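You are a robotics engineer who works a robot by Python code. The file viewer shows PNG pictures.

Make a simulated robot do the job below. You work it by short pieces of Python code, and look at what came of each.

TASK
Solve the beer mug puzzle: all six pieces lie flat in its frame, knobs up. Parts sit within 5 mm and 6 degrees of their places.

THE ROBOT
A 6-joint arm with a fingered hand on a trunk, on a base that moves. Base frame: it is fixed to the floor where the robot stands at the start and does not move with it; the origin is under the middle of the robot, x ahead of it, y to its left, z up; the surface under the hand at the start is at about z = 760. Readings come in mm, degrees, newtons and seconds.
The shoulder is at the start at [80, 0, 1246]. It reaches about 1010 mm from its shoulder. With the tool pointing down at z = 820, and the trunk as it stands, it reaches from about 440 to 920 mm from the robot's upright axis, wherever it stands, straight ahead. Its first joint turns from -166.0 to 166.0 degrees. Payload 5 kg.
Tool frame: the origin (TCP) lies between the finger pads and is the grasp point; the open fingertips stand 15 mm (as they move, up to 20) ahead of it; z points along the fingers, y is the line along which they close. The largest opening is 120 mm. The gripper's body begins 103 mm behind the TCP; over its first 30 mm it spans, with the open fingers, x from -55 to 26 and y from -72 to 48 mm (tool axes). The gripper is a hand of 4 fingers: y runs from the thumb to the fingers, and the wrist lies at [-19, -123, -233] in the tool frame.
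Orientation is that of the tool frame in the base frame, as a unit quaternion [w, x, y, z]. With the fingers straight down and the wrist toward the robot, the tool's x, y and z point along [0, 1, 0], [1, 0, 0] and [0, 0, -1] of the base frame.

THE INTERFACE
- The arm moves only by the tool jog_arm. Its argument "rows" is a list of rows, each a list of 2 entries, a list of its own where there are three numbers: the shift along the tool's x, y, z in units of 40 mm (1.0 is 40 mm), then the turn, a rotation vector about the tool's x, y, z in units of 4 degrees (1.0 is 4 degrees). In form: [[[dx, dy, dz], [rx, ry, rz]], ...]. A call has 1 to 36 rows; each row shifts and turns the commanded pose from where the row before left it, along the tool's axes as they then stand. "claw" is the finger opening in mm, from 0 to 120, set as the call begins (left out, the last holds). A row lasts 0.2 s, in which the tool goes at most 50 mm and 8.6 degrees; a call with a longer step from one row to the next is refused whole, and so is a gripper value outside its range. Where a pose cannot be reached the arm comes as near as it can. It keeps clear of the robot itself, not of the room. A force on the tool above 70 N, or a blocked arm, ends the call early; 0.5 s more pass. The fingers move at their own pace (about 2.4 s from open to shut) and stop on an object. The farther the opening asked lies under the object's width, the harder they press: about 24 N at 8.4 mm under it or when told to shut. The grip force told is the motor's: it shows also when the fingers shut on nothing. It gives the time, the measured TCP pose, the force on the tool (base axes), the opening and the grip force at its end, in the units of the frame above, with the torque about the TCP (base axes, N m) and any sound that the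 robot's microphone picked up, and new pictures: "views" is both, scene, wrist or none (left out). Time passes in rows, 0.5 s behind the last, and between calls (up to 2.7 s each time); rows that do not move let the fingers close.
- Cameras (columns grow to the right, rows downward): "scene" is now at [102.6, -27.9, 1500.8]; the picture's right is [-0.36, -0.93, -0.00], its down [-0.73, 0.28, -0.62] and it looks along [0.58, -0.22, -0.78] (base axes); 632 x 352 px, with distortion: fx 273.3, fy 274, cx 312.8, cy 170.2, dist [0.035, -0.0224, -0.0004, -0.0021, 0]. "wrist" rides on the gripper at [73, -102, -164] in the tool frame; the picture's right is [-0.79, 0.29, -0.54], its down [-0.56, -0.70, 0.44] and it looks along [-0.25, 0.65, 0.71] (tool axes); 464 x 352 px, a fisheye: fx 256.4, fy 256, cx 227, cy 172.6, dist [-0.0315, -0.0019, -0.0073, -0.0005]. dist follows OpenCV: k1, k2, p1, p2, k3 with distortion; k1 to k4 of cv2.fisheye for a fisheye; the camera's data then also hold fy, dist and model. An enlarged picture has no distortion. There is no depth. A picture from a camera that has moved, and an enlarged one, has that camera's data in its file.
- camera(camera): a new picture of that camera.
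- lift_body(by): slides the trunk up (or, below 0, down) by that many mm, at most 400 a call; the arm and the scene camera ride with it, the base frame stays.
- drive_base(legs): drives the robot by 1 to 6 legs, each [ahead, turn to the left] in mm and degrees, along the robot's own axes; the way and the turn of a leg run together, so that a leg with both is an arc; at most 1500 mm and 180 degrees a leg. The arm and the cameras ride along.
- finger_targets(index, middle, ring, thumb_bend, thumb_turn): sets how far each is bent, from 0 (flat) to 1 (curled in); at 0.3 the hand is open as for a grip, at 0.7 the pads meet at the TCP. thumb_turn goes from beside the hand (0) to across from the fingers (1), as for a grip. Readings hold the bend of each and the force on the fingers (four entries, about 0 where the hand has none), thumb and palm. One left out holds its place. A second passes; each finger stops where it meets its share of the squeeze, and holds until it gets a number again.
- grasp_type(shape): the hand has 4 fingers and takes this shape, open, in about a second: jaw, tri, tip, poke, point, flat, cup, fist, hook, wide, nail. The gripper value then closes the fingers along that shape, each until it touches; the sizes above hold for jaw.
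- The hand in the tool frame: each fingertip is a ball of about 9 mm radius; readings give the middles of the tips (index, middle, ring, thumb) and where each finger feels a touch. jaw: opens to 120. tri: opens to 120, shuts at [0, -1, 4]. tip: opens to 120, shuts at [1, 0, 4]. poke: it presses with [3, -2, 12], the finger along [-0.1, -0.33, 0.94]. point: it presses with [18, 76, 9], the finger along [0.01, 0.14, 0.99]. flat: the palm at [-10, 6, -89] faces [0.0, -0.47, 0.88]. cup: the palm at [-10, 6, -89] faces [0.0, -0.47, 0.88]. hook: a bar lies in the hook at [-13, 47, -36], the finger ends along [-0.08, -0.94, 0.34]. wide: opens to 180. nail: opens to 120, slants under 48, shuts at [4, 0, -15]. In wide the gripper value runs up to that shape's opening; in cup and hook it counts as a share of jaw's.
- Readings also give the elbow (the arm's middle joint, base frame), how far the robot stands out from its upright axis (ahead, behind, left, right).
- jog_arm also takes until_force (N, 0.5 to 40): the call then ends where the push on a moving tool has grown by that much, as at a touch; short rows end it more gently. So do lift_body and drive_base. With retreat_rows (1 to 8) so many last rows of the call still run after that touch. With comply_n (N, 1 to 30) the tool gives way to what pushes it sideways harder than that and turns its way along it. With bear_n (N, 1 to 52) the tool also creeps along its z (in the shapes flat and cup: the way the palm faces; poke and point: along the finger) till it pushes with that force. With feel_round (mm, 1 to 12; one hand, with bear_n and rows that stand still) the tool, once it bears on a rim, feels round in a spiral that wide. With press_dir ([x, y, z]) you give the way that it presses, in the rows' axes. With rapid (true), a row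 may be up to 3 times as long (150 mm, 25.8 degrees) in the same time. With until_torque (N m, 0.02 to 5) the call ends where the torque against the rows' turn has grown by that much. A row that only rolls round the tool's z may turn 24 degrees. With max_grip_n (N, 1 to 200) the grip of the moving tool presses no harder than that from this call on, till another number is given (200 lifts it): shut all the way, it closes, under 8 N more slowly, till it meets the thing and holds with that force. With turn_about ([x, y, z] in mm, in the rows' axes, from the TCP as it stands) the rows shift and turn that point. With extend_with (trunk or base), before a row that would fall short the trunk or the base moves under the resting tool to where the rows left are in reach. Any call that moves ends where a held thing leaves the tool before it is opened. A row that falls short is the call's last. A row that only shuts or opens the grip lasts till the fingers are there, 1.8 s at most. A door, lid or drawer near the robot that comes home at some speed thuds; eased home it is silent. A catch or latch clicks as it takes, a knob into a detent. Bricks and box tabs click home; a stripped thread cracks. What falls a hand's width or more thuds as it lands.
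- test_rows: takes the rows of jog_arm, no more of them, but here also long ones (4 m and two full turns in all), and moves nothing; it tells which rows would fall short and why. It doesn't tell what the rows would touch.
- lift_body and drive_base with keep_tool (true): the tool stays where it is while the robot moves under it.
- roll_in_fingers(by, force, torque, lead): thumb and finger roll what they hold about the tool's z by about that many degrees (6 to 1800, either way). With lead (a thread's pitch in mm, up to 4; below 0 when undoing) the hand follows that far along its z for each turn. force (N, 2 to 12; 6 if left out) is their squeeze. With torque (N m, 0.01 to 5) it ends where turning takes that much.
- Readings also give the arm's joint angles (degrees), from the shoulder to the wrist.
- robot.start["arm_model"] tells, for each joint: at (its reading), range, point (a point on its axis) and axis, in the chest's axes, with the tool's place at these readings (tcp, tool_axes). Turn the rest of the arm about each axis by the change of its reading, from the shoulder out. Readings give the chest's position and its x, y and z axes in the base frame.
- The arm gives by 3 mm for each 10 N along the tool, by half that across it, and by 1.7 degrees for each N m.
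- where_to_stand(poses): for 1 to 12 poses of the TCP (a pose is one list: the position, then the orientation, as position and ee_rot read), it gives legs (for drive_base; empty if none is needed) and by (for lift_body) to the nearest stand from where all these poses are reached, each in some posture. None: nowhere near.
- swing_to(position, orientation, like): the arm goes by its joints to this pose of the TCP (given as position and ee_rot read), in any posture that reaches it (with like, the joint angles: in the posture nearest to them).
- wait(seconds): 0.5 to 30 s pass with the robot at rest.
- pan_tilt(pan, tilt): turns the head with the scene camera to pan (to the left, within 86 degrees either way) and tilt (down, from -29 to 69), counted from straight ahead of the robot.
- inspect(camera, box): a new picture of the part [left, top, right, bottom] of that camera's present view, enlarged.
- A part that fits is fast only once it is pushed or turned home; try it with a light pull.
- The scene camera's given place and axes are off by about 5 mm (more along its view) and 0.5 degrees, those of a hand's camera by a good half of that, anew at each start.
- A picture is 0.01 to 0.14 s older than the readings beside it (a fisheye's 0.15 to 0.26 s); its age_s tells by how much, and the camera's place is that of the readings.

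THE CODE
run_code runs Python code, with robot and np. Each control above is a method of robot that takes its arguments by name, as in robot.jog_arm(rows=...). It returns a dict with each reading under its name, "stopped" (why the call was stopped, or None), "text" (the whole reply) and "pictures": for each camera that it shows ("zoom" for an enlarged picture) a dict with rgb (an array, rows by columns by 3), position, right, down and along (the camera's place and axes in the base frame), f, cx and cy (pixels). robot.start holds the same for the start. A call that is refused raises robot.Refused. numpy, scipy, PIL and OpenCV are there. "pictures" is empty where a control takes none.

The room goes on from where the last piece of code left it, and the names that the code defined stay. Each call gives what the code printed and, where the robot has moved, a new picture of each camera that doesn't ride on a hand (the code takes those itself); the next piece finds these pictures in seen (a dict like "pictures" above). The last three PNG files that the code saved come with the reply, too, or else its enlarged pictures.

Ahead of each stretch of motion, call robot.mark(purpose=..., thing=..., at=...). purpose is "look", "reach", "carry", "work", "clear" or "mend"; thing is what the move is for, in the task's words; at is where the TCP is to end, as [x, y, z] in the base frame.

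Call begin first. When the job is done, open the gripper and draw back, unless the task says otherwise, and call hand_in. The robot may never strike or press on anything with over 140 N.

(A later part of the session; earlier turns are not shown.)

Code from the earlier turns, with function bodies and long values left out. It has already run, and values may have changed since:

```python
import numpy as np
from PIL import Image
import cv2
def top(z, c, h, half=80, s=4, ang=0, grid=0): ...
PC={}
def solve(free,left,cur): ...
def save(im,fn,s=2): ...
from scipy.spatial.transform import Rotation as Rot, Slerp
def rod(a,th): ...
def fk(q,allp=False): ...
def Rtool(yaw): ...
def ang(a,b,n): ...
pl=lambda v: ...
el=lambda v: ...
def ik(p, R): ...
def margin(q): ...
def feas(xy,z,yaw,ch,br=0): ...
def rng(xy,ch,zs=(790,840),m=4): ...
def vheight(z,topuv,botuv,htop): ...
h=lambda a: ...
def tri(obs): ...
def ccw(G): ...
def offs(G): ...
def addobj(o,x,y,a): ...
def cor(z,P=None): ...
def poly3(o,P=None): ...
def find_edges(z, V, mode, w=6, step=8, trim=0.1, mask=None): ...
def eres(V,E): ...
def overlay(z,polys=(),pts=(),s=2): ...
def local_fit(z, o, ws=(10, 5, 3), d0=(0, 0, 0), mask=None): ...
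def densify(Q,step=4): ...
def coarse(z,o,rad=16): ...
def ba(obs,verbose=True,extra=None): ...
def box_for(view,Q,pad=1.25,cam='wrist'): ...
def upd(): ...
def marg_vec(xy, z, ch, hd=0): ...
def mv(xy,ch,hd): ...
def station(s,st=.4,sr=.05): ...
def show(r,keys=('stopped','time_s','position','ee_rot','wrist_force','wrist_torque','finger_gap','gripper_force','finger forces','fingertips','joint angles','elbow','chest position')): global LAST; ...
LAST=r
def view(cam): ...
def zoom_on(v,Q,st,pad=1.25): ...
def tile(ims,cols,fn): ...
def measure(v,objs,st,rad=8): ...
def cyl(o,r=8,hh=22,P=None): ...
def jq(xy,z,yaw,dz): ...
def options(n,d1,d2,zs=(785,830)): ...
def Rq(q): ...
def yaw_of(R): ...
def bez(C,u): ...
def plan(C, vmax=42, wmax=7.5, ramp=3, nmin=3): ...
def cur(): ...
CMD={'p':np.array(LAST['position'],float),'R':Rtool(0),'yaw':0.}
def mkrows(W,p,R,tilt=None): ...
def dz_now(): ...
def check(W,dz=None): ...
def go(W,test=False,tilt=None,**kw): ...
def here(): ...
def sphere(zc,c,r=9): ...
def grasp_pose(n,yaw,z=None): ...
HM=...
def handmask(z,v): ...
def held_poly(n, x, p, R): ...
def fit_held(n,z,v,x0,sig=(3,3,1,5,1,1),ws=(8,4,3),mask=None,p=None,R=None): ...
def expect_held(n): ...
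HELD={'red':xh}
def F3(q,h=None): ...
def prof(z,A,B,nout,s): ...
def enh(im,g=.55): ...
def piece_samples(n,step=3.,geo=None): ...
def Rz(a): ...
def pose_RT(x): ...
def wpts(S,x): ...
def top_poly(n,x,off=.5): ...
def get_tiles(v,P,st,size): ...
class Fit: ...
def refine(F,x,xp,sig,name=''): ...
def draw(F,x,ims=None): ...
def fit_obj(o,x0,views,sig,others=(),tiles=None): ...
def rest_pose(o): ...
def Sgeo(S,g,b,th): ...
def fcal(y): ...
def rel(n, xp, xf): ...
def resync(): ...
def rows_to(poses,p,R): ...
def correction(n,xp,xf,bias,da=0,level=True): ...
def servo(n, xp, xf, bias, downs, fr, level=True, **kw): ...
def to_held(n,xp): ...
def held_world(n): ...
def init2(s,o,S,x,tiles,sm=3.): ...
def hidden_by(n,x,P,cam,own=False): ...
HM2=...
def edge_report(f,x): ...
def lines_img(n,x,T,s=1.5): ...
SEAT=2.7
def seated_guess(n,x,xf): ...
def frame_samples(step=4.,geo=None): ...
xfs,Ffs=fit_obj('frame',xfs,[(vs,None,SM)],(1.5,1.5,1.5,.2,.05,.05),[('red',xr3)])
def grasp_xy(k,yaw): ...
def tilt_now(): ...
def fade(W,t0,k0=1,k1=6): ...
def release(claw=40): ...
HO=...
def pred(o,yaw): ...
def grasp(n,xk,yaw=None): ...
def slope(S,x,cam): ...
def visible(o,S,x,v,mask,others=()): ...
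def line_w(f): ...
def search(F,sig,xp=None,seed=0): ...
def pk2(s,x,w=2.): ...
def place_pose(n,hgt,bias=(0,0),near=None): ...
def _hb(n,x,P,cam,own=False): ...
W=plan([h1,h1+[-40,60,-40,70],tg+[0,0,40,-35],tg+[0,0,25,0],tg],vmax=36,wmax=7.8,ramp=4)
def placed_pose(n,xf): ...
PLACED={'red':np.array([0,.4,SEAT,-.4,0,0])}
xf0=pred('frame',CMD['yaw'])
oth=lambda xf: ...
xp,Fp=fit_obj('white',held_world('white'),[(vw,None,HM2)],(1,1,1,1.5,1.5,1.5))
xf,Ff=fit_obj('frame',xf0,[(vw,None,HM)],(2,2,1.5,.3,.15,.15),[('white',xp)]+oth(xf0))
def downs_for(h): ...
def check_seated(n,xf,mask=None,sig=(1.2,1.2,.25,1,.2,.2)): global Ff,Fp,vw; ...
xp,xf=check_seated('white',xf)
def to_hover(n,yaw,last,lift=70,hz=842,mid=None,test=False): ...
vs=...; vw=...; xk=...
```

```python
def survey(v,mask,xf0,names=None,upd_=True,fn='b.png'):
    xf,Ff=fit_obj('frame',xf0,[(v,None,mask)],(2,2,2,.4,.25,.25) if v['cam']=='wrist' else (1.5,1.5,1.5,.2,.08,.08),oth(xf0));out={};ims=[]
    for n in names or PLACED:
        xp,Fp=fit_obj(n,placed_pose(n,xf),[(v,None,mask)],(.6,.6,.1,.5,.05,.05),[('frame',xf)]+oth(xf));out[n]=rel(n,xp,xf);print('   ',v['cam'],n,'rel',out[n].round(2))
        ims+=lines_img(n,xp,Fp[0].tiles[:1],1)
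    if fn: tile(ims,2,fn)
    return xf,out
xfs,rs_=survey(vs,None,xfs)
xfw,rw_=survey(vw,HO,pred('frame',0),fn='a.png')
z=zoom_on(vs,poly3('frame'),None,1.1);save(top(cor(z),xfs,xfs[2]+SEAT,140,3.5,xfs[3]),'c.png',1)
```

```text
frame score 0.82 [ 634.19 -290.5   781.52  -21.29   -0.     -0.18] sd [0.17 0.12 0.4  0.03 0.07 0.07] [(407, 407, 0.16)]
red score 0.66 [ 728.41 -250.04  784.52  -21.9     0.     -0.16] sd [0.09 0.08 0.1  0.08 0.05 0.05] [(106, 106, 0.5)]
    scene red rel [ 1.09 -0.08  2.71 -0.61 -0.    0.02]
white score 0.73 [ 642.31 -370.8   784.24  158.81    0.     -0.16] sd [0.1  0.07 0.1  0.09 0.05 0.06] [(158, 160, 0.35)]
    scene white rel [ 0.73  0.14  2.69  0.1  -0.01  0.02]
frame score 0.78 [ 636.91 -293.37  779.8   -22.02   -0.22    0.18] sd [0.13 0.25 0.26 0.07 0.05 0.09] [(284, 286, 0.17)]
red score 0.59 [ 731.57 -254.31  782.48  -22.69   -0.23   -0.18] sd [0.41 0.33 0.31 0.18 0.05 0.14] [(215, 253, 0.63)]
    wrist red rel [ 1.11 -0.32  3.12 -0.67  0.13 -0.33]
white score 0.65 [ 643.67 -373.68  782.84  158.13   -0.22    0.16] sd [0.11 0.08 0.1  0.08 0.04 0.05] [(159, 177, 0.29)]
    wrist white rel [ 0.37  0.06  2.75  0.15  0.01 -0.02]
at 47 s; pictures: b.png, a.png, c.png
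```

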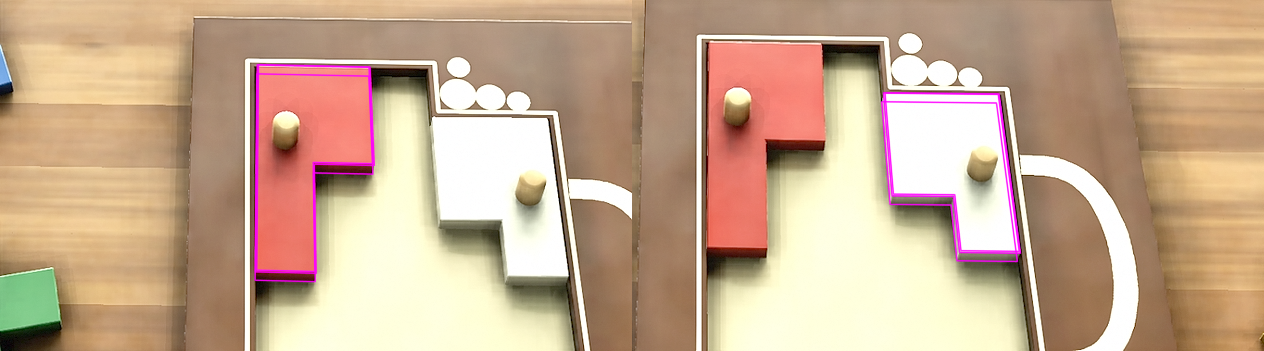

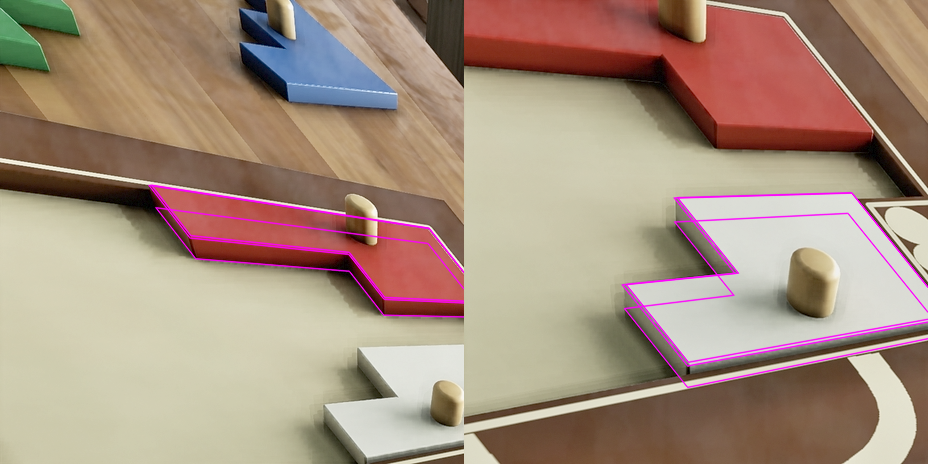

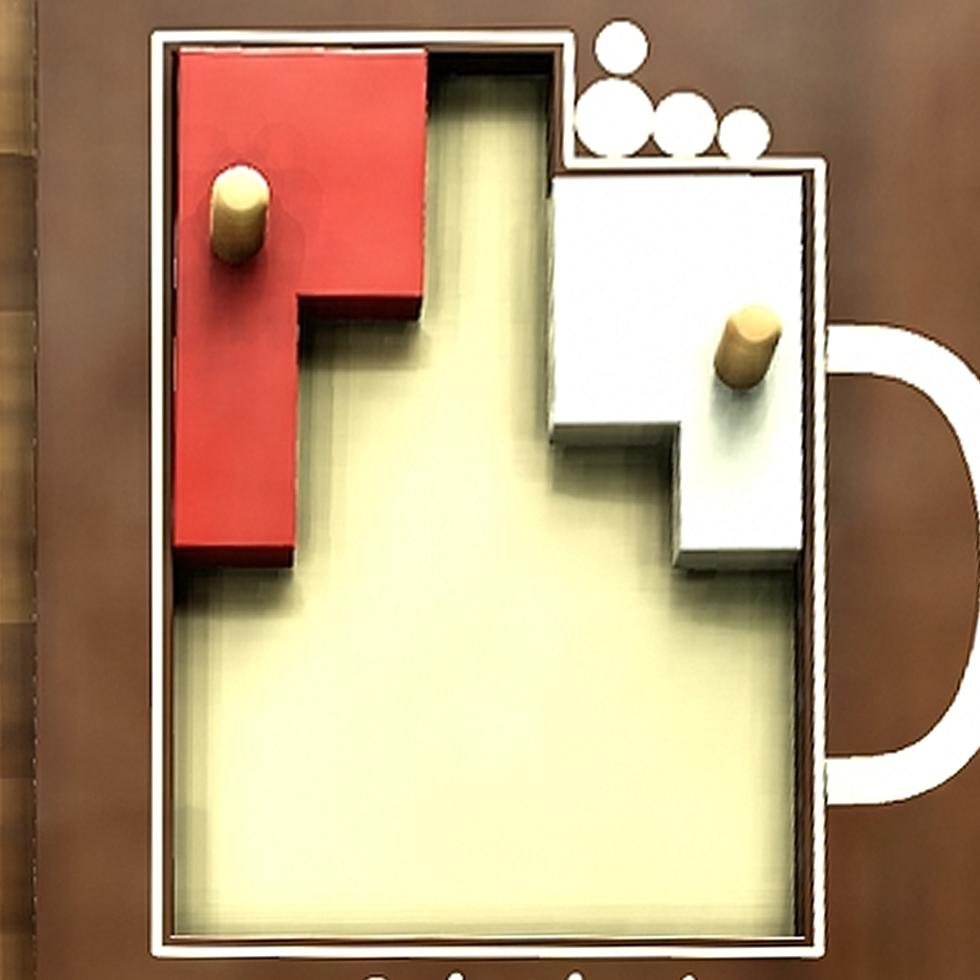

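```python
PLACED['red']=np.array([1.1,-.15,SEAT,-.63,0,0]);PLACED['white']=np.array([.5,.1,SEAT,.12,0,0])
def carry(n,near,hgt=19,bias=(0,0),lift=60,test=False,wmax=7.5):
    resync();tg=place_pose(n,hgt,bias,near);h0_=here();d=tg-h0_
    C=[h0_,h0_+[0,0,lift*.8,0],h0_+[d[0]*.1,d[1]*.1,lift*1.35,d[3]*.3],tg+[-d[0]*.1,-d[1]*.1,50,-d[3]*.15],tg+[0,0,35,0],tg]
    W=plan(C,vmax=34,wmax=wmax,ramp=4);print(W.round().astype(int).tolist())
    rows,_,_=mkrows(W,CMD['p'],CMD['R']);check(W);t=robot.test_rows(rows=rows)['text'];print(t.split('\n')[0])
    # lowest clearance of the piece over knobs that it passes
    worst=99
    for w in W:
        x=HELD[n];xp_=np.r_[w[:3]+Rtool(w[3])@x[:3],w[3]+x[3],0,0];poly=top_poly(n,xp_)[:,:2].astype(np.float32)
        for m in PC:
            if m==n: continue
            k=placed_pose(m,xfs) if m in PLACED else rest_pose(m)
            if cv2.pointPolygonTest(poly,(float(k[0]),float(k[1])),True)>-13: worst=min(worst,xp_[2]-12-(k[2]+20))
    print('clearance over knobs',round(worst,1))
    if test or not t.startswith('every row') or worst<6: return False
    robot.mark(purpose='carry',thing=n+' puzzle piece',at=tg[:3].round().tolist());go(W);return True
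def in_hand(n,sig=(1.5,1.5,1.5,2.5,1,1)):
    global vw,Fp
    vw=view('wrist');x,Fp=fit_obj(n,held_world(n),[(vw,None,HM2)],sig);edge_report(Fp[0],x);to_held(n,x);print('held',HELD[n].round(2));return x
def hover_measure(n,sig=(1,1,1,2,1.5,1.5),xf0=None):
    global Ff
    xp=in_hand(n,sig);xf0=pred('frame',CMD['yaw']) if xf0 is None else xf0
    xf,Ff=fit_obj('frame',xf0,[(vw,None,HM)],(2,2,1.5,.4,.25,.25),[(n,xp)]+oth(xf0));edge_report(Ff[0],xf)
    print('rel',rel(n,xp,xf).round(2));save(vw['rgb'],'c.png')
    tile(lines_img(n,xp,Fp[0].tiles,1),3,'a.png');return xp,xf
if grasp('yellow',xk):
    x=in_hand('yellow');tile(lines_img('yellow',x,Fp[0].tiles,1),3,'b.png')
    if carry('yellow',-117,hgt=21): xp,xf=hover_measure('yellow')
```

```text
grasp at [ 528.6 -568.5  788.5   -0.2]
7 rows; q min [ 73.  36.  45.  35. -83. -80.] max [ 73.  38.  57.  37. -74. -74.] max step [0. 0. 3. 0. 2. 1.] elbow zmin 1090.0
stopped: None | time_s: 49.4 | position: [528.0, -570.0, 790.2] | ee_rot: [0.001, 0.709, 0.705, 0.0] | wrist_force: [1.0, 0.4, 1.0] | wrist_torque: [0.04, -0.07, 0.02] | finger_gap: 35.2 | gripper_force: 0.1 | finger forces: [0.0, 0.0, 0.0, 0.0, 0.0, 0.1] | fingertips: [[10.9, 26.2, 5.2], [-11.0, 27.4, 3.3], [-33.1, -8.6, -66.7], [-0.9, -27.5, 4.2]] | joint angles: [73.3, 37.9, 0.0, 46.0, 36.6, -74.8, -80.1] | elbow: [305.7, -269.6, 1098.9] | chest position: [147.6, -0.3, 1395.9]
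measured - commanded [-0.6 -1.5  1.7] [-0.08 -0.08 -0.16]
stopped: None | time_s: 51.3 | position: [527.9, -569.8, 789.9] | ee_rot: [0.001, 0.709, 0.705, 0.0] | wrist_force: [-0.8, -0.5, -0.3] | wrist_torque: [-0.01, -0.02, -0.01] | finger_gap: 5.2 | gripper_force: 11.1 | finger forces: [6.1, 4.1, 0.0, 0.0, 9.0, 0.0] | fingertips: [[12.3, 11.1, 4.8], [-11.9, 9.9, 4.4], [-33.6, -7.6, -70.3], [-1.2, -12.3, 3.6]] | joint angles: [73.3, 37.9, 0.0, 46.0, 36.7, -74.8, -80.1] | elbow: [305.7, -269.6, 1098.9] | chest position: [147.7, -0.3, 1395.9]
yellow score 0.61 [ 528.29 -567.9   772.86    7.1    -0.21    0.3 ] sd [0.03 0.03 0.08 0.03 0.09 0.11] [(226, 228, 0.38)]
{(0, 1): (0.05, 10, 10), (1, 0): (0.07, 10, 10), (1, 1): (-0.01, 10, 10), (2, 0): (-0.02, 22, 22), (2, 1): (0.08, 22, 22), (2, 2): (-0.01, 22, 22), (3, 1): (-0.01, 10, 10), (4, 0): (-0.11, 3, 3), (4, 1): (0.01, 2, 4), (4, 2): (0.05, 7, 7), (5, 0): (-0.09, 9, 9), (5, 1): (0.06, 9, 9), (5, 2): (-0.04, 10, 10), (6, 0): (-0.0, 10, 10), (6, 1): (-0.05, 10, 10), (6, 2): (-0.01, 10, 10), (7, 1): (-0.02, 9, 9), (8, 1): (-0.01, 12, 12), (9, 0): (-0.03, 10, 10), (9, 1): (0.05, 10, 10), (9, 2): (-0.02, 9, 9)}
held [ 1.93  0.36 17.04  7.42  0.38 -0.13]
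[[528, -570, 791, 0], [528, -569, 801, -1], [528, -563, 818, -6], [529, -553, 830, -13], [530, -542, 838, -20], [530, -529, 844, -27], [531, -515, 848, -34], [532, -501, 852, -42], [533, -486, 855, -49], [534, -470, 857, -56], [535, -455, 858, -63], [536, -439, 859, -70], [537, -423, 859, -77], [538, -406, 858, -85], [539, -390, 857, -92], [540, -373, 854, -99], [541, -357, 850, -106], [542, -342, 843, -113], [542, -332, 830, -118], [542, -330, 820, -119], [542, -330, 819, -119]]
21 rows; q min [  31.    4.   46.  -38. -102.  -80.] max [ 73.  38. 108.  37. -74.  79.] max step [ 4.  4.  9.  6.  5. 10.] elbow zmin 993.0
every row is in reach
clearance over knobs 99
stopped: None | time_s: 55.8 | position: [543.6, -332.5, 820.3] | ee_rot: [-0.001, 0.969, -0.246, -0.003] | wrist_force: [-0.1, 0.5, -1.0] | wrist_torque: [0.01, 0.05, 0.0] | finger_gap: 4.7 | gripper_force: 15.1 | finger forces: [10.9, 7.6, 0.0, 0.1, 13.5, 0.0] | fingertips: [[12.3, 11.1, 4.8], [-12.9, 9.1, 3.9], [-32.6, -5.2, -77.6], [-1.2, -12.3, 3.6]] | joint angles: [31.1, 6.1, 0.0, 100.3, -37.9, -101.8, 77.9] | elbow: [300.1, -40.6, 996.5] | chest position: [147.8, -0.3, 1395.9]
measured - commanded [ 1.2 -2.1  1.2] [0.2  0.3  0.28]
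yellow score 0.65 [ 547.79 -332.76  803.48 -110.43    0.38    0.4 ] sd [0.03 0.03 0.08 0.03 0.09 0.12] [(204, 217, 0.43)]
{(0, 1): (-0.01, 10, 10), (1, 0): (0.0, 10, 10), (1, 1): (-0.02, 10, 10), (2, 0): (-0.06, 21, 22), (2, 1): (0.0, 22, 22), (2, 2): (0.02, 22, 22), (3, 1): (-0.03, 7, 10), (4, 1): (0.09, 2, 2), (4, 2): (-0.01, 3, 3), (5, 0): (-0.08, 7, 8), (5, 1): (-0.05, 8, 8), (5, 2): (-0.04, 9, 9), (6, 0): (-0.04, 9, 10), (6, 1): (-0.03, 10, 10), (6, 2): (0.01, 10, 10), (7, 1): (-0.06, 8, 8), (8, 1): (0.02, 12, 12), (9, 0): (0.03, 10, 10), (9, 1): (0.13, 5, 10), (9, 2): (-0.02, 9, 9)}
held [ 3.91 -1.76 16.79  8.06  0.11 -0.17]
frame score 0.78 [ 640.7  -291.04  781.53  -21.29    0.28   -0.03] sd [0.07 0.09 0.05 0.03 0.11 0.06] [(188, 188, 0.32)]
{(0, 3): (0.09, 22, 22), (0, 4): (-0.03, 26, 26), (1, 3): (0.08, 3, 3), (1, 4): (-0.05, 17, 17), (2, 4): (-0.08, 4, 4), (3, 3): (0.05, 3, 3), (3, 4): (-0.14, 5, 5), (4, 3): (0.16, 41, 41), (4, 4): (-0.13, 40, 40), (5, 3): (0.04, 13, 13), (5, 4): (-0.14, 13, 13)}
rel [ 0.55 -0.5  22.21  0.86 -0.07  0.43]
at 56 s; pictures: scene, b.png, c.png, a.png
```

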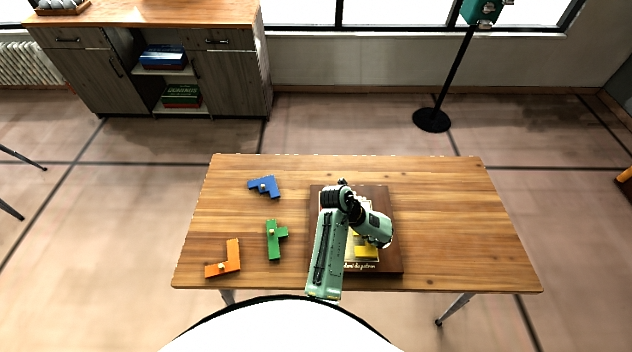

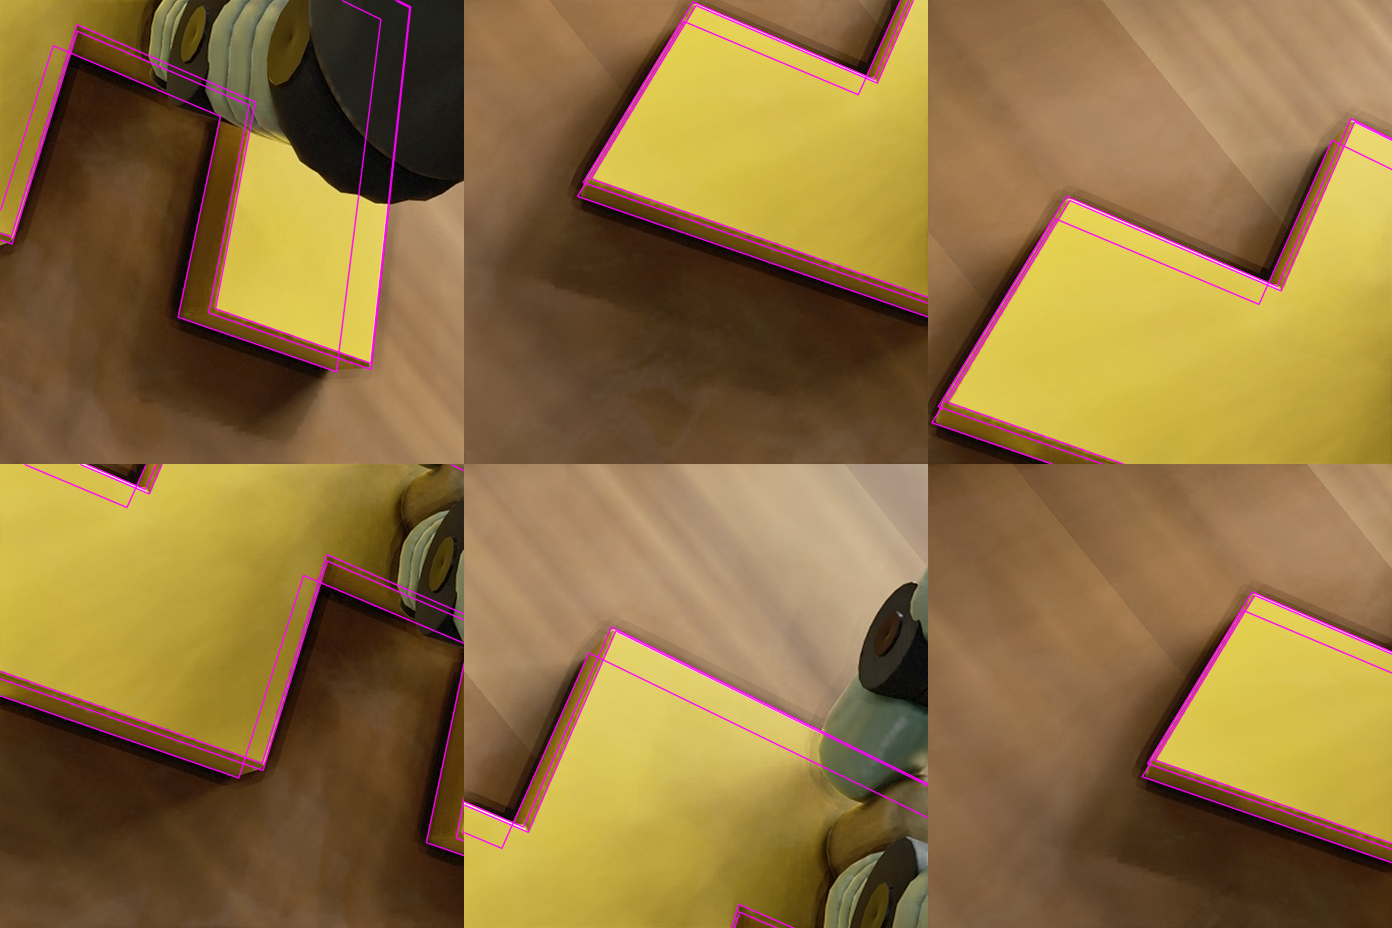

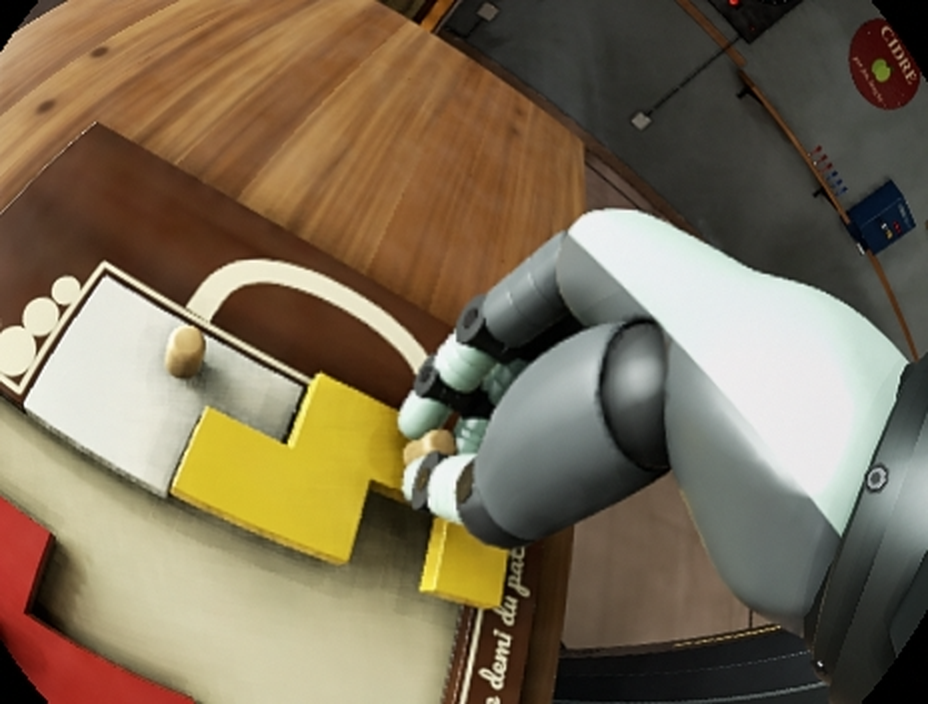

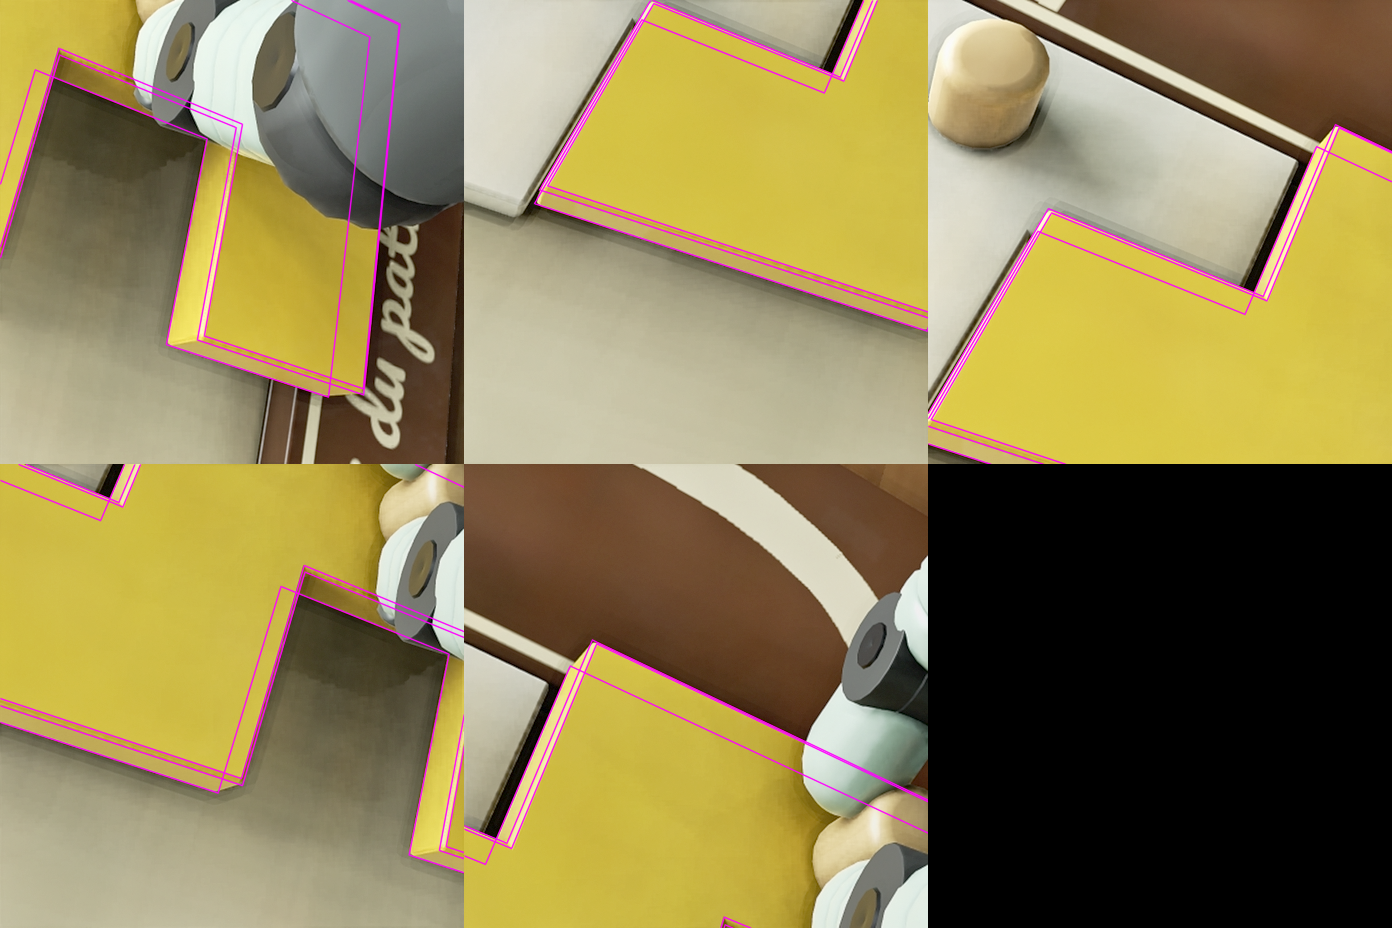

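```python
def neighbours(n,xp,xf,names):
    ims=[]
    for m in names:
        x,F=fit_obj(m,placed_pose(m,xf),[(vw,None,HM)],(.6,.6,.15,.4,.1,.1),[('frame',xf),(n,xp)]+oth(xf));print('   ',m,'rel',rel(m,x,xf).round(2),'known',PLACED[m].round(2));ims+=lines_img(m,x,F[0].tiles[:3],1)
    tile(ims,3,'b.png')
neighbours('yellow',xp,xf,['white'])
xp=in_hand('yellow',(.5,.5,.5,.5,.5,.5));print(rel('yellow',xp,xf).round(2))
```

```text
white score 0.72 [ 648.27 -370.98  784.07  158.8     0.21   -0.05] sd [0.03 0.04 0.08 0.05 0.1  0.08] [(136, 141, 0.57)]
    white rel [ 0.08  0.28  2.93  0.09 -0.06 -0.05] known [0.5  0.1  2.7  0.12 0.   0.  ]
yellow score 0.68 [ 547.81 -332.69  803.57 -110.4     0.37    0.37] sd [0.03 0.03 0.08 0.03 0.09 0.12] [(216, 221, 0.46)]
{(0, 1): (-0.0, 10, 10), (1, 0): (0.05, 10, 10), (1, 1): (0.0, 10, 10), (2, 0): (-0.07, 22, 22), (2, 1): (-0.0, 22, 22), (2, 2): (0.02, 22, 22), (3, 1): (-0.02, 8, 10), (4, 1): (0.09, 3, 3), (4, 2): (0.01, 5, 5), (5, 0): (-0.09, 8, 8), (5, 1): (-0.05, 8, 8), (5, 2): (-0.04, 9, 9), (6, 0): (-0.09, 10, 10), (6, 1): (-0.02, 10, 10), (6, 2): (0.0, 10, 10), (7, 1): (-0.08, 8, 8), (8, 1): (0.01, 12, 12), (9, 0): (-0.04, 10, 10), (9, 1): (0.13, 10, 10), (9, 2): (-0.08, 9, 9)}
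held [ 3.9  -1.83 16.7   8.09  0.12 -0.14]
[ 0.55 -0.43 22.3   0.89 -0.06  0.4 ]
at 56 s; pictures: b.png
```

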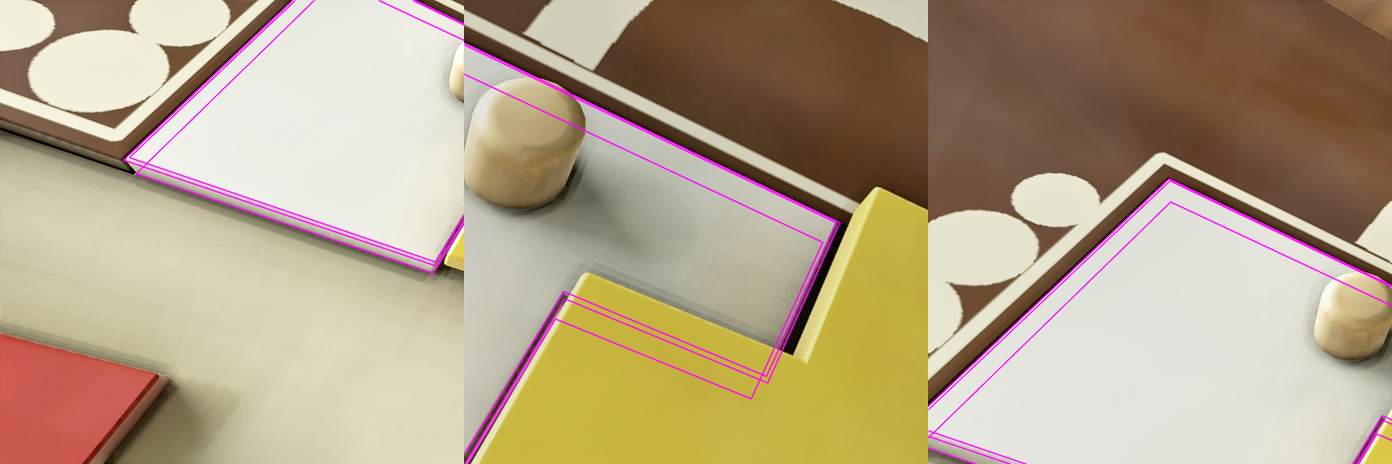

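```python
r=servo('yellow',xp,xf,(-.15,.15),downs_for(rel('yellow',xp,xf)[2]),[.3,.7,1],until_force=3)
xp,xf=check_seated('yellow',xf);save(vw['rgb'],'c.png')
```

```text
correction [-0.44  0.8   0.  ] [-0.09 -0.39 -0.89]
stopped: stopped in row 14: the force on the tool changed by as much as was asked; the commanded pose now lies on the row's line, as far along as the tool got | time_s: 59.1 | position: [542.5, -330.9, 801.6] | ee_rot: [0.0, 0.967, -0.253, 0.001] | wrist_force: [0.2, 0.0, 0.9] | wrist_torque: [-0.02, 0.05, -0.04] | finger_gap: 4.2 | gripper_force: 14.9 | finger forces: [15.4, 11.9, 0.0, 0.1, 13.6, 0.0] | fingertips: [[10.8, 10.9, 5.1], [-12.9, 9.1, 3.9], [-32.6, -5.2, -77.6], [-1.2, -12.3, 3.6]] | joint angles: [30.9, 5.5, 0.0, 97.9, -37.6, -99.8, 80.8] | elbow: [293.1, -39.6, 994.8] | chest position: [147.6, -0.0, 1395.9]
moved [ -1.1   1.6 -18.7] asked [ -0.5   0.9 -20.4] turned [-0.23 -0.41 -0.83]
frame score 0.78 [ 641.19 -290.31  782.12  -21.48    0.22   -0.09] sd [0.14 0.11 0.09 0.06 0.09 0.11] [(118, 118, 0.22)]
yellow score 0.67 [ 547.4  -329.84  784.84 -112.52    0.19    0.01] sd [0.03 0.03 0.07 0.03 0.08 0.11] [(196, 210, 0.37)]
{(0, 1): (0.01, 10, 10), (1, 0): (0.02, 10, 10), (1, 1): (-0.05, 10, 10), (2, 0): (-0.06, 15, 22), (2, 1): (-0.02, 22, 22), (2, 2): (0.03, 22, 22), (3, 1): (-0.03, 10, 10), (4, 1): (-0.01, 3, 3), (4, 2): (0.01, 4, 4), (5, 0): (-0.08, 7, 8), (5, 1): (-0.03, 8, 8), (5, 2): (-0.02, 9, 9), (6, 0): (-0.04, 6, 10), (6, 1): (-0.04, 10, 10), (6, 2): (0.02, 10, 10), (7, 1): (-0.05, 7, 7), (8, 1): (0.02, 12, 12), (9, 0): (0.04, 10, 10), (9, 1): (0.04, 10, 10)}
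rel [-0.8   0.89  3.01 -1.05 -0.06  0.09] by the hand [-0.83 -0.61  3.08  0.24 -0.08  0.01]
at 59 s; pictures: scene, a.png, c.png
```

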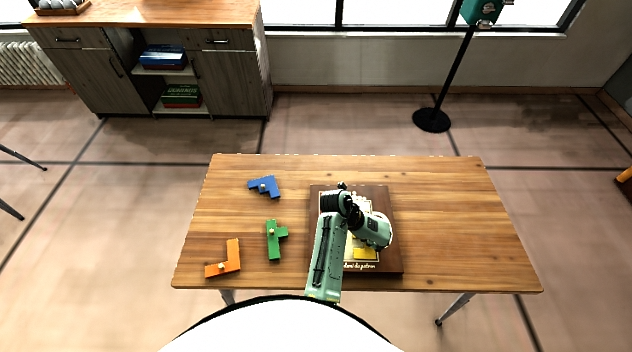

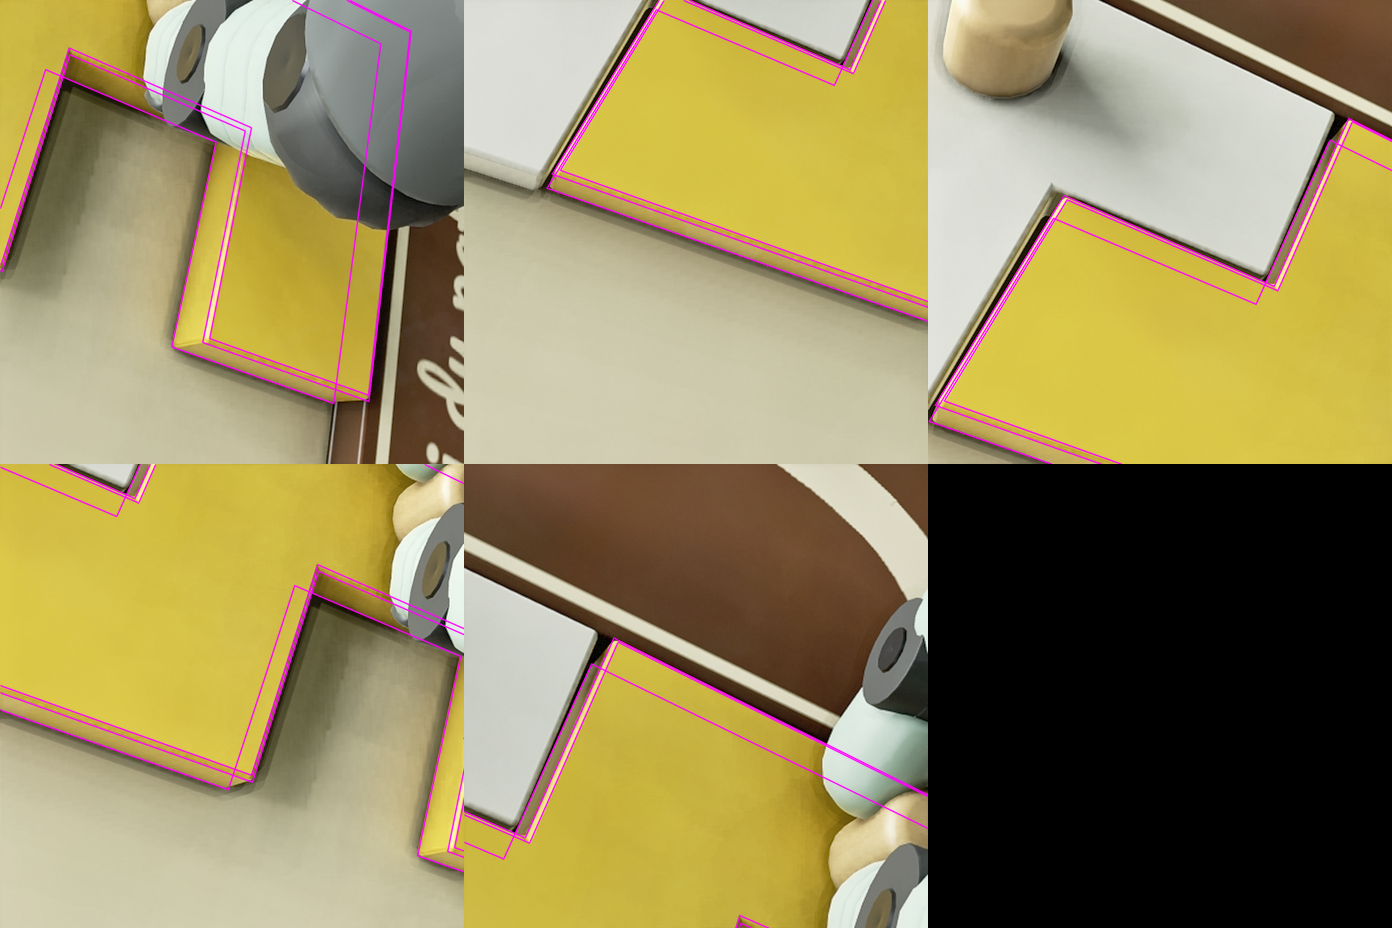

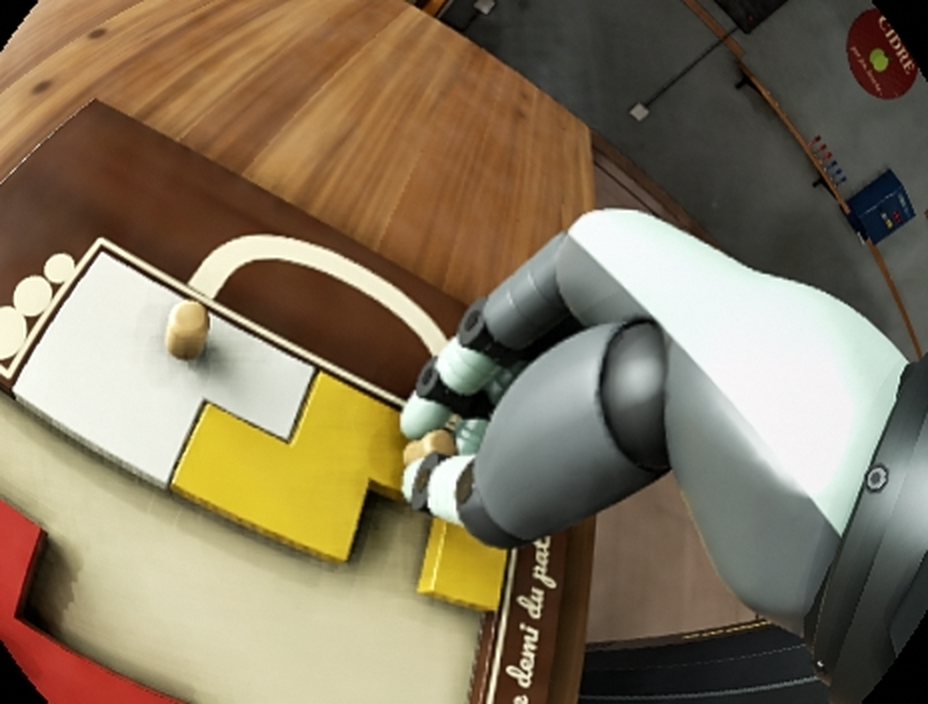

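```python
to_held('yellow',xp)
r=servo('yellow',xp,xf,(-.3,-.5),[0,0,0],[.3,.75,1],level=False)
xp,xf=check_seated('yellow',xf);neighbours('yellow',xp,xf,['white'])
```

```text
correction [-0.04 -1.47 -0.01] [0.   0.   1.05]
stopped: None | time_s: 59.7 | position: [542.2, -330.6, 801.7] | ee_rot: [0.0, 0.969, -0.246, 0.001] | wrist_force: [0.9, 0.4, -0.1] | wrist_torque: [0.0, 0.06, 0.0] | finger_gap: 4.2 | gripper_force: 15.4 | finger forces: [15.3, 11.5, 0.0, 0.1, 13.9, 0.0] | fingertips: [[10.8, 10.9, 5.1], [-12.9, 9.1, 3.9], [-32.6, -5.2, -77.6], [-1.2, -12.3, 3.6]] | joint angles: [31.1, 5.2, 0.0, 98.3, -37.5, -99.2, 79.9] | elbow: [292.3, -37.6, 993.9] | chest position: [147.4, 0.2, 1396.2]
moved [-0.3  0.3  0.1] asked [-0.  -1.6 -0. ] turned [-0.    0.    0.83]
frame score 0.78 [ 639.14 -290.36  782.16  -20.92    0.23   -0.09] sd [0.13 0.1  0.09 0.06 0.08 0.11] [(121, 121, 0.22)]
yellow score 0.68 [ 545.59 -330.71  784.8  -111.7     0.36   -0.01] sd [0.03 0.03 0.07 0.03 0.08 0.1 ] [(207, 220, 0.41)]
{(0, 1): (0.01, 10, 10), (1, 0): (0.06, 10, 10), (1, 1): (-0.03, 10, 10), (2, 0): (-0.07, 18, 22), (2, 1): (-0.0, 22, 22), (2, 2): (0.03, 22, 22), (3, 1): (-0.04, 10, 10), (4, 1): (0.05, 4, 4), (4, 2): (-0.02, 7, 7), (5, 0): (-0.05, 8, 9), (5, 1): (-0.02, 9, 9), (5, 2): (-0.02, 10, 10), (6, 0): (-0.1, 6, 10), (6, 1): (-0.01, 10, 10), (6, 2): (0.01, 10, 10), (7, 1): (-0.04, 9, 9), (8, 1): (0.01, 12, 12), (9, 0): (0.02, 10, 10), (9, 1): (-0.01, 10, 10)}
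rel [-0.97  0.92  2.95 -0.78  0.1   0.12] by the hand [-0.01  2.6   3.09 -0.77 -0.07  0.09]
white score 0.72 [ 647.2  -370.44  784.6   159.28    0.19   -0.15] sd [0.03 0.03 0.06 0.04 0.08 0.07] [(156, 180, 0.45)]
    white rel [ 0.12  0.08  2.75  0.2  -0.02 -0.06] known [0.5  0.1  2.7  0.12 0.   0.  ]
at 60 s; pictures: scene, a.png, b.png
```

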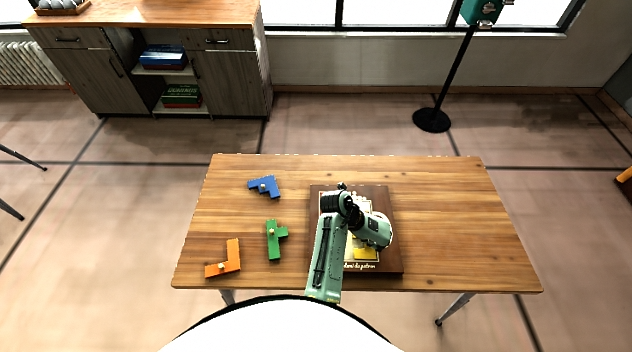

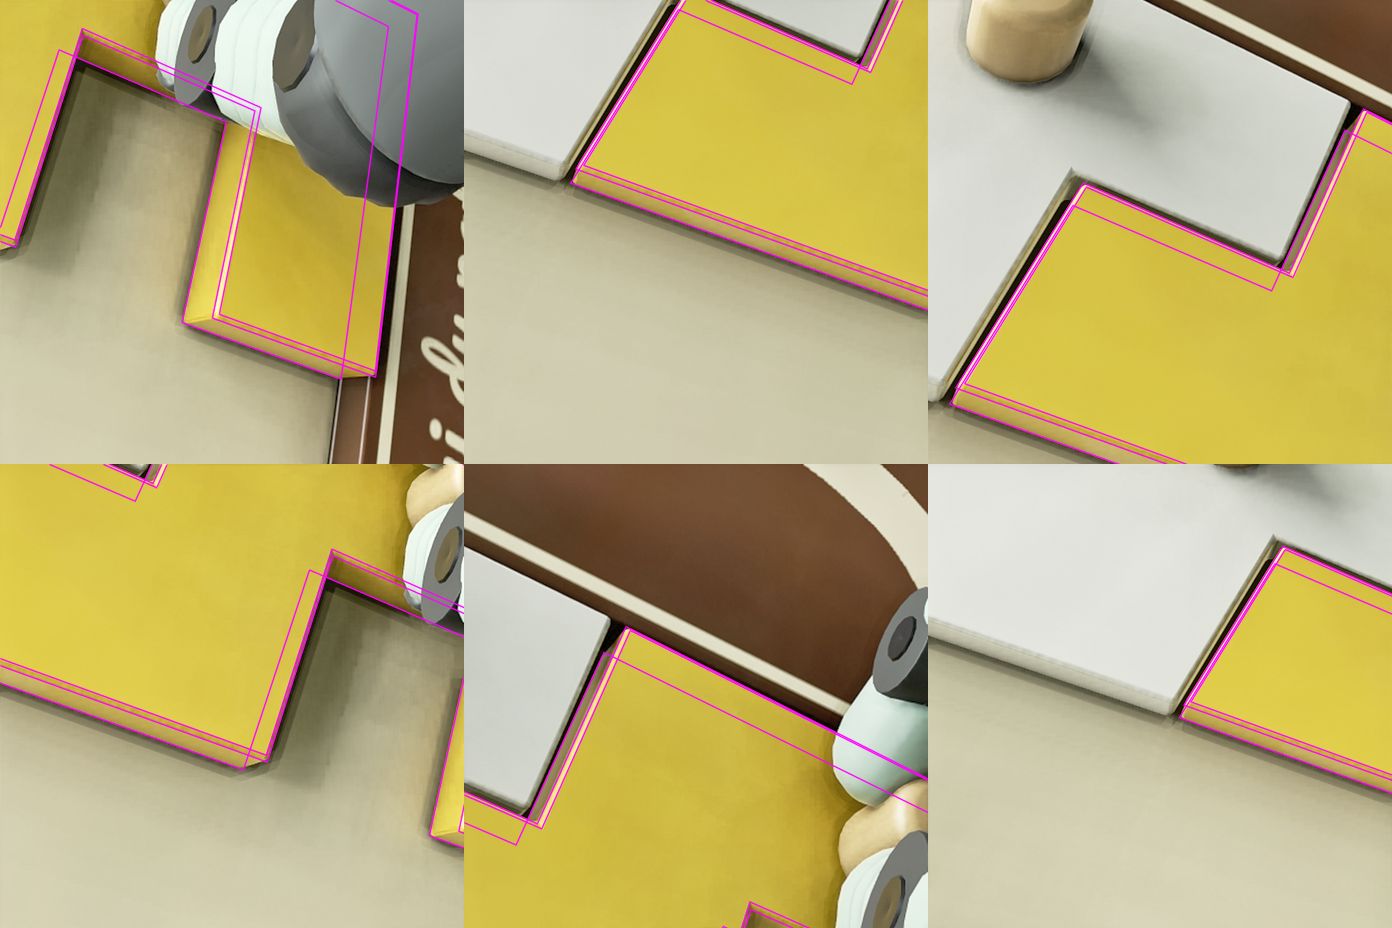

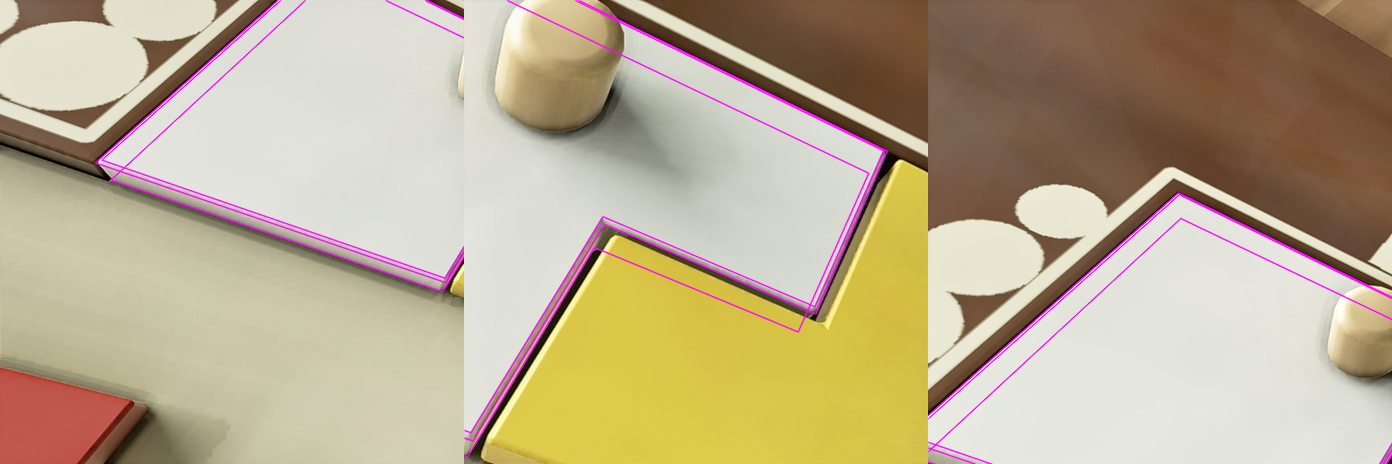

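```python
import glob,os
print(sorted(os.listdir('.'))[-8:])
old=np.array(Image.open('c.png'));new=np.array(Image.fromarray(vw['rgb']).resize((928,704),Image.LANCZOS))
g0=cv2.cvtColor(old,cv2.COLOR_RGB2GRAY);g1=cv2.cvtColor(new,cv2.COLOR_RGB2GRAY)
pts=dict(y1=(172,491),y2=(348,562),y3=(418,593),y4=(371,482),y5=(320,373),knobY=(430,445),wknob=(187,330),fr1=(101,240),fr2=(480,660),fr3=(30,297),red=(46,533),idx=(405,420))
P0=np.array(list(pts.values()),np.float32)[:,None];P1,st_,_=cv2.calcOpticalFlowPyrLK(g0,g1,P0,None,winSize=(25,25))
print({k:(P1-P0)[i,0].round(1).tolist() for i,k in enumerate(pts)})
print(LAST['text'])
```

```text
['.new', '.shown', 'a.png', 'b.png', 'c.png', 'now.json', 'pics', 'printed.txt']
{'y1': [-1.100000023841858, -2.5], 'y2': [-0.5, -0.4000000059604645], 'y3': [-0.8999999761581421, 0.4000000059604645], 'y4': [-0.20000000298023224, -0.30000001192092896], 'y5': [0.30000001192092896, -0.8999999761581421], 'knobY': [-0.20000000298023224, 0.0], 'wknob': [0.20000000298023224, -3.0999999046325684], 'fr1': [2.0999999046325684, -2.4000000953674316], 'fr2': [-2.299999952316284, 2.799999952316284], 'fr3': [-0.10000000149011612, -0.6000000238418579], 'red': [-1.2999999523162842, -5.400000095367432], 'idx': [0.10000000149011612, -0.20000000298023224]}
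time_s: 59.7
position: [542.2, -330.6, 801.7]
ee_rot: [0.0, 0.969, -0.246, 0.001]
wrist_force: [0.9, 0.4, -0.1]
wrist_torque: [0.0, 0.06, 0.0]
finger_gap: 4.2
gripper_force: 15.4
shape: tri
bend: [0.68, 0.7, 1.0, 0.68, 1.0]
finger forces: [15.3, 11.5, 0.0, 0.1, 13.9, 0.0]
fingertips: [[10.8, 10.9, 5.1], [-12.9, 9.1, 3.9], [-32.6, -5.2, -77.6], [-1.2, -12.3, 3.6]]
touch: [[6.2, 6.8, 4.9], [-7.2, 4.9, 7.0], -, [-0.4, -5.4, 2.4]]
joint angles: [31.1, 5.2, 0.0, 98.3, -37.5, -99.2, 79.9]
elbow: [292.3, -37.6, 993.9]
joints allow a turn about the tool's z of: [30.0, -180.0]
trunk travel left (down, up): [-674.0, 166.0]
robot x, y, heading: [146.1, -1.5, 0.7]
stands out: [534.0, 296.0, 338.0, 383.0]
chest position: [147.4, 0.2, 1396.2]
chest axes: [[1.0, 0.0016, -0.0001], [-0.0016, 1.0, -0.0001], [0.0001, 0.0001, 1.0]]
head pan, tilt: [-20.8, 51.7]
at 60 s; pictures: none, as the robot has not moved
```

```python
def cam_rel(v,x):
    vc=cor(v);C=np.stack([vc['right'],vc['down'],vc['along']],1);R,t=pose_RT(x);return C.T@R,C.T@(t-vc['position'])
def from_cam(v,RT):
    vc=cor(v);C=np.stack([vc['right'],vc['down'],vc['along']],1);R=C@RT[0];t=C@RT[1]+vc['position']
    a=np.degrees(np.arctan2(R[1,0]-R[0,1],R[0,0]+R[1,1]));rv=np.degrees(Rot.from_matrix(R@Rz(a).T).as_rotvec());return np.r_[t,a,rv[:2]]
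INC=cam_rel(vw,xp)
def check_seated(n,xf,sig=(1.2,1.2,.25,1,.2,.2),seated=True):
    global vw,Fp,Ff,INC
    vw=view('wrist');x0=from_cam(vw,INC)
    xf,Ff=fit_obj('frame',xf,[(vw,None,HM)],(2,2,1.5,.4,.25,.25),[(n,x0)]+oth(xf))
    xp,Fp=fit_obj(n,seated_guess(n,x0,xf) if seated else x0,[(vw,None,HM2)],sig,[('frame',xf)]+oth(xf));edge_report(Fp[0],xp)
    print('rel',rel(n,xp,xf).round(2),'if it had not shifted in the hand',rel(n,x0,xf).round(2));tile(lines_img(n,xp,Fp[0].tiles,1),3,'a.png');INC=cam_rel(vw,xp);to_held(n,xp);return xp,xf
r=servo('yellow',xp,xf,(-.4,-1.5),[0]*5,[.2,.4,.6,.8,1],level=False,until_force=3)
xp,xf=check_seated('yellow',xf);neighbours('yellow',xp,xf,['white'])
```

```text
correction [-0.33 -2.46 -0.01] [0.   0.   0.78]
stopped: stopped in row 5: the force on the tool changed by as much as was asked; the commanded pose now lies on the row's line, as far along as the tool got | time_s: 61.4 | position: [542.1, -332.7, 802.0] | ee_rot: [0.0, 0.97, -0.241, 0.001] | wrist_force: [0.4, 0.6, 0.6] | wrist_torque: [-0.03, -0.02, -0.01] | finger_gap: 4.5 | gripper_force: 15.3 | finger forces: [14.0, 10.3, 0.0, 0.1, 13.6, 0.0] | fingertips: [[11.2, 10.5, 4.9], [-12.9, 9.1, 3.9], [-32.6, -5.2, -77.6], [-0.7, -14.3, 3.2]] | joint angles: [31.4, 5.2, 0.0, 98.4, -37.4, -98.7, 79.2] | elbow: [292.9, -40.5, 992.1] | chest position: [147.4, 0.3, 1396.2]
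moved [-0.1 -2.1  0.3] asked [-0.3 -2.5 -0. ] turned [-0.    0.    0.58]
frame score 0.78 [ 640.07 -289.31  783.83  -21.37    0.21   -0.11] sd [0.15 0.1  0.09 0.06 0.09 0.12] [(110, 110, 0.21)]
yellow score 0.66 [ 546.   -331.03  786.76 -111.34    1.14   -0.31] sd [0.03 0.03 0.07 0.03 0.08 0.11] [(204, 215, 0.4)]
{(0, 1): (-0.01, 10, 10), (1, 0): (0.04, 10, 10), (1, 1): (-0.04, 10, 10), (2, 0): (-0.07, 18, 22), (2, 1): (-0.01, 22, 22), (2, 2): (0.02, 22, 22), (3, 1): (-0.06, 10, 10), (4, 1): (0.1, 3, 3), (4, 2): (-0.01, 5, 5), (5, 0): (-0.1, 9, 9), (5, 1): (-0.04, 9, 9), (5, 2): (-0.02, 10, 10), (6, 0): (-0.07, 6, 10), (6, 1): (0.02, 10, 10), (6, 2): (0.01, 10, 10), (7, 1): (-0.05, 8, 8), (8, 1): (0.02, 12, 12), (9, 0): (-0.0, 10, 10), (9, 1): (0.0, 10, 10)}
rel [-0.41 -1.11  3.27  0.03  0.93  0.15] if it had not shifted in the hand [-0.18 -1.88  3.24  0.22  0.11  0.25]
white score 0.72 [ 647.52 -369.67  786.15  158.9     0.23   -0.06] sd [0.03 0.03 0.07 0.04 0.08 0.07] [(150, 176, 0.44)]
    white rel [ 0.21 -0.11  2.61  0.27  0.    0.05] known [0.5  0.1  2.7  0.12 0.   0.  ]
at 61 s; pictures: scene, a.png, b.png
```

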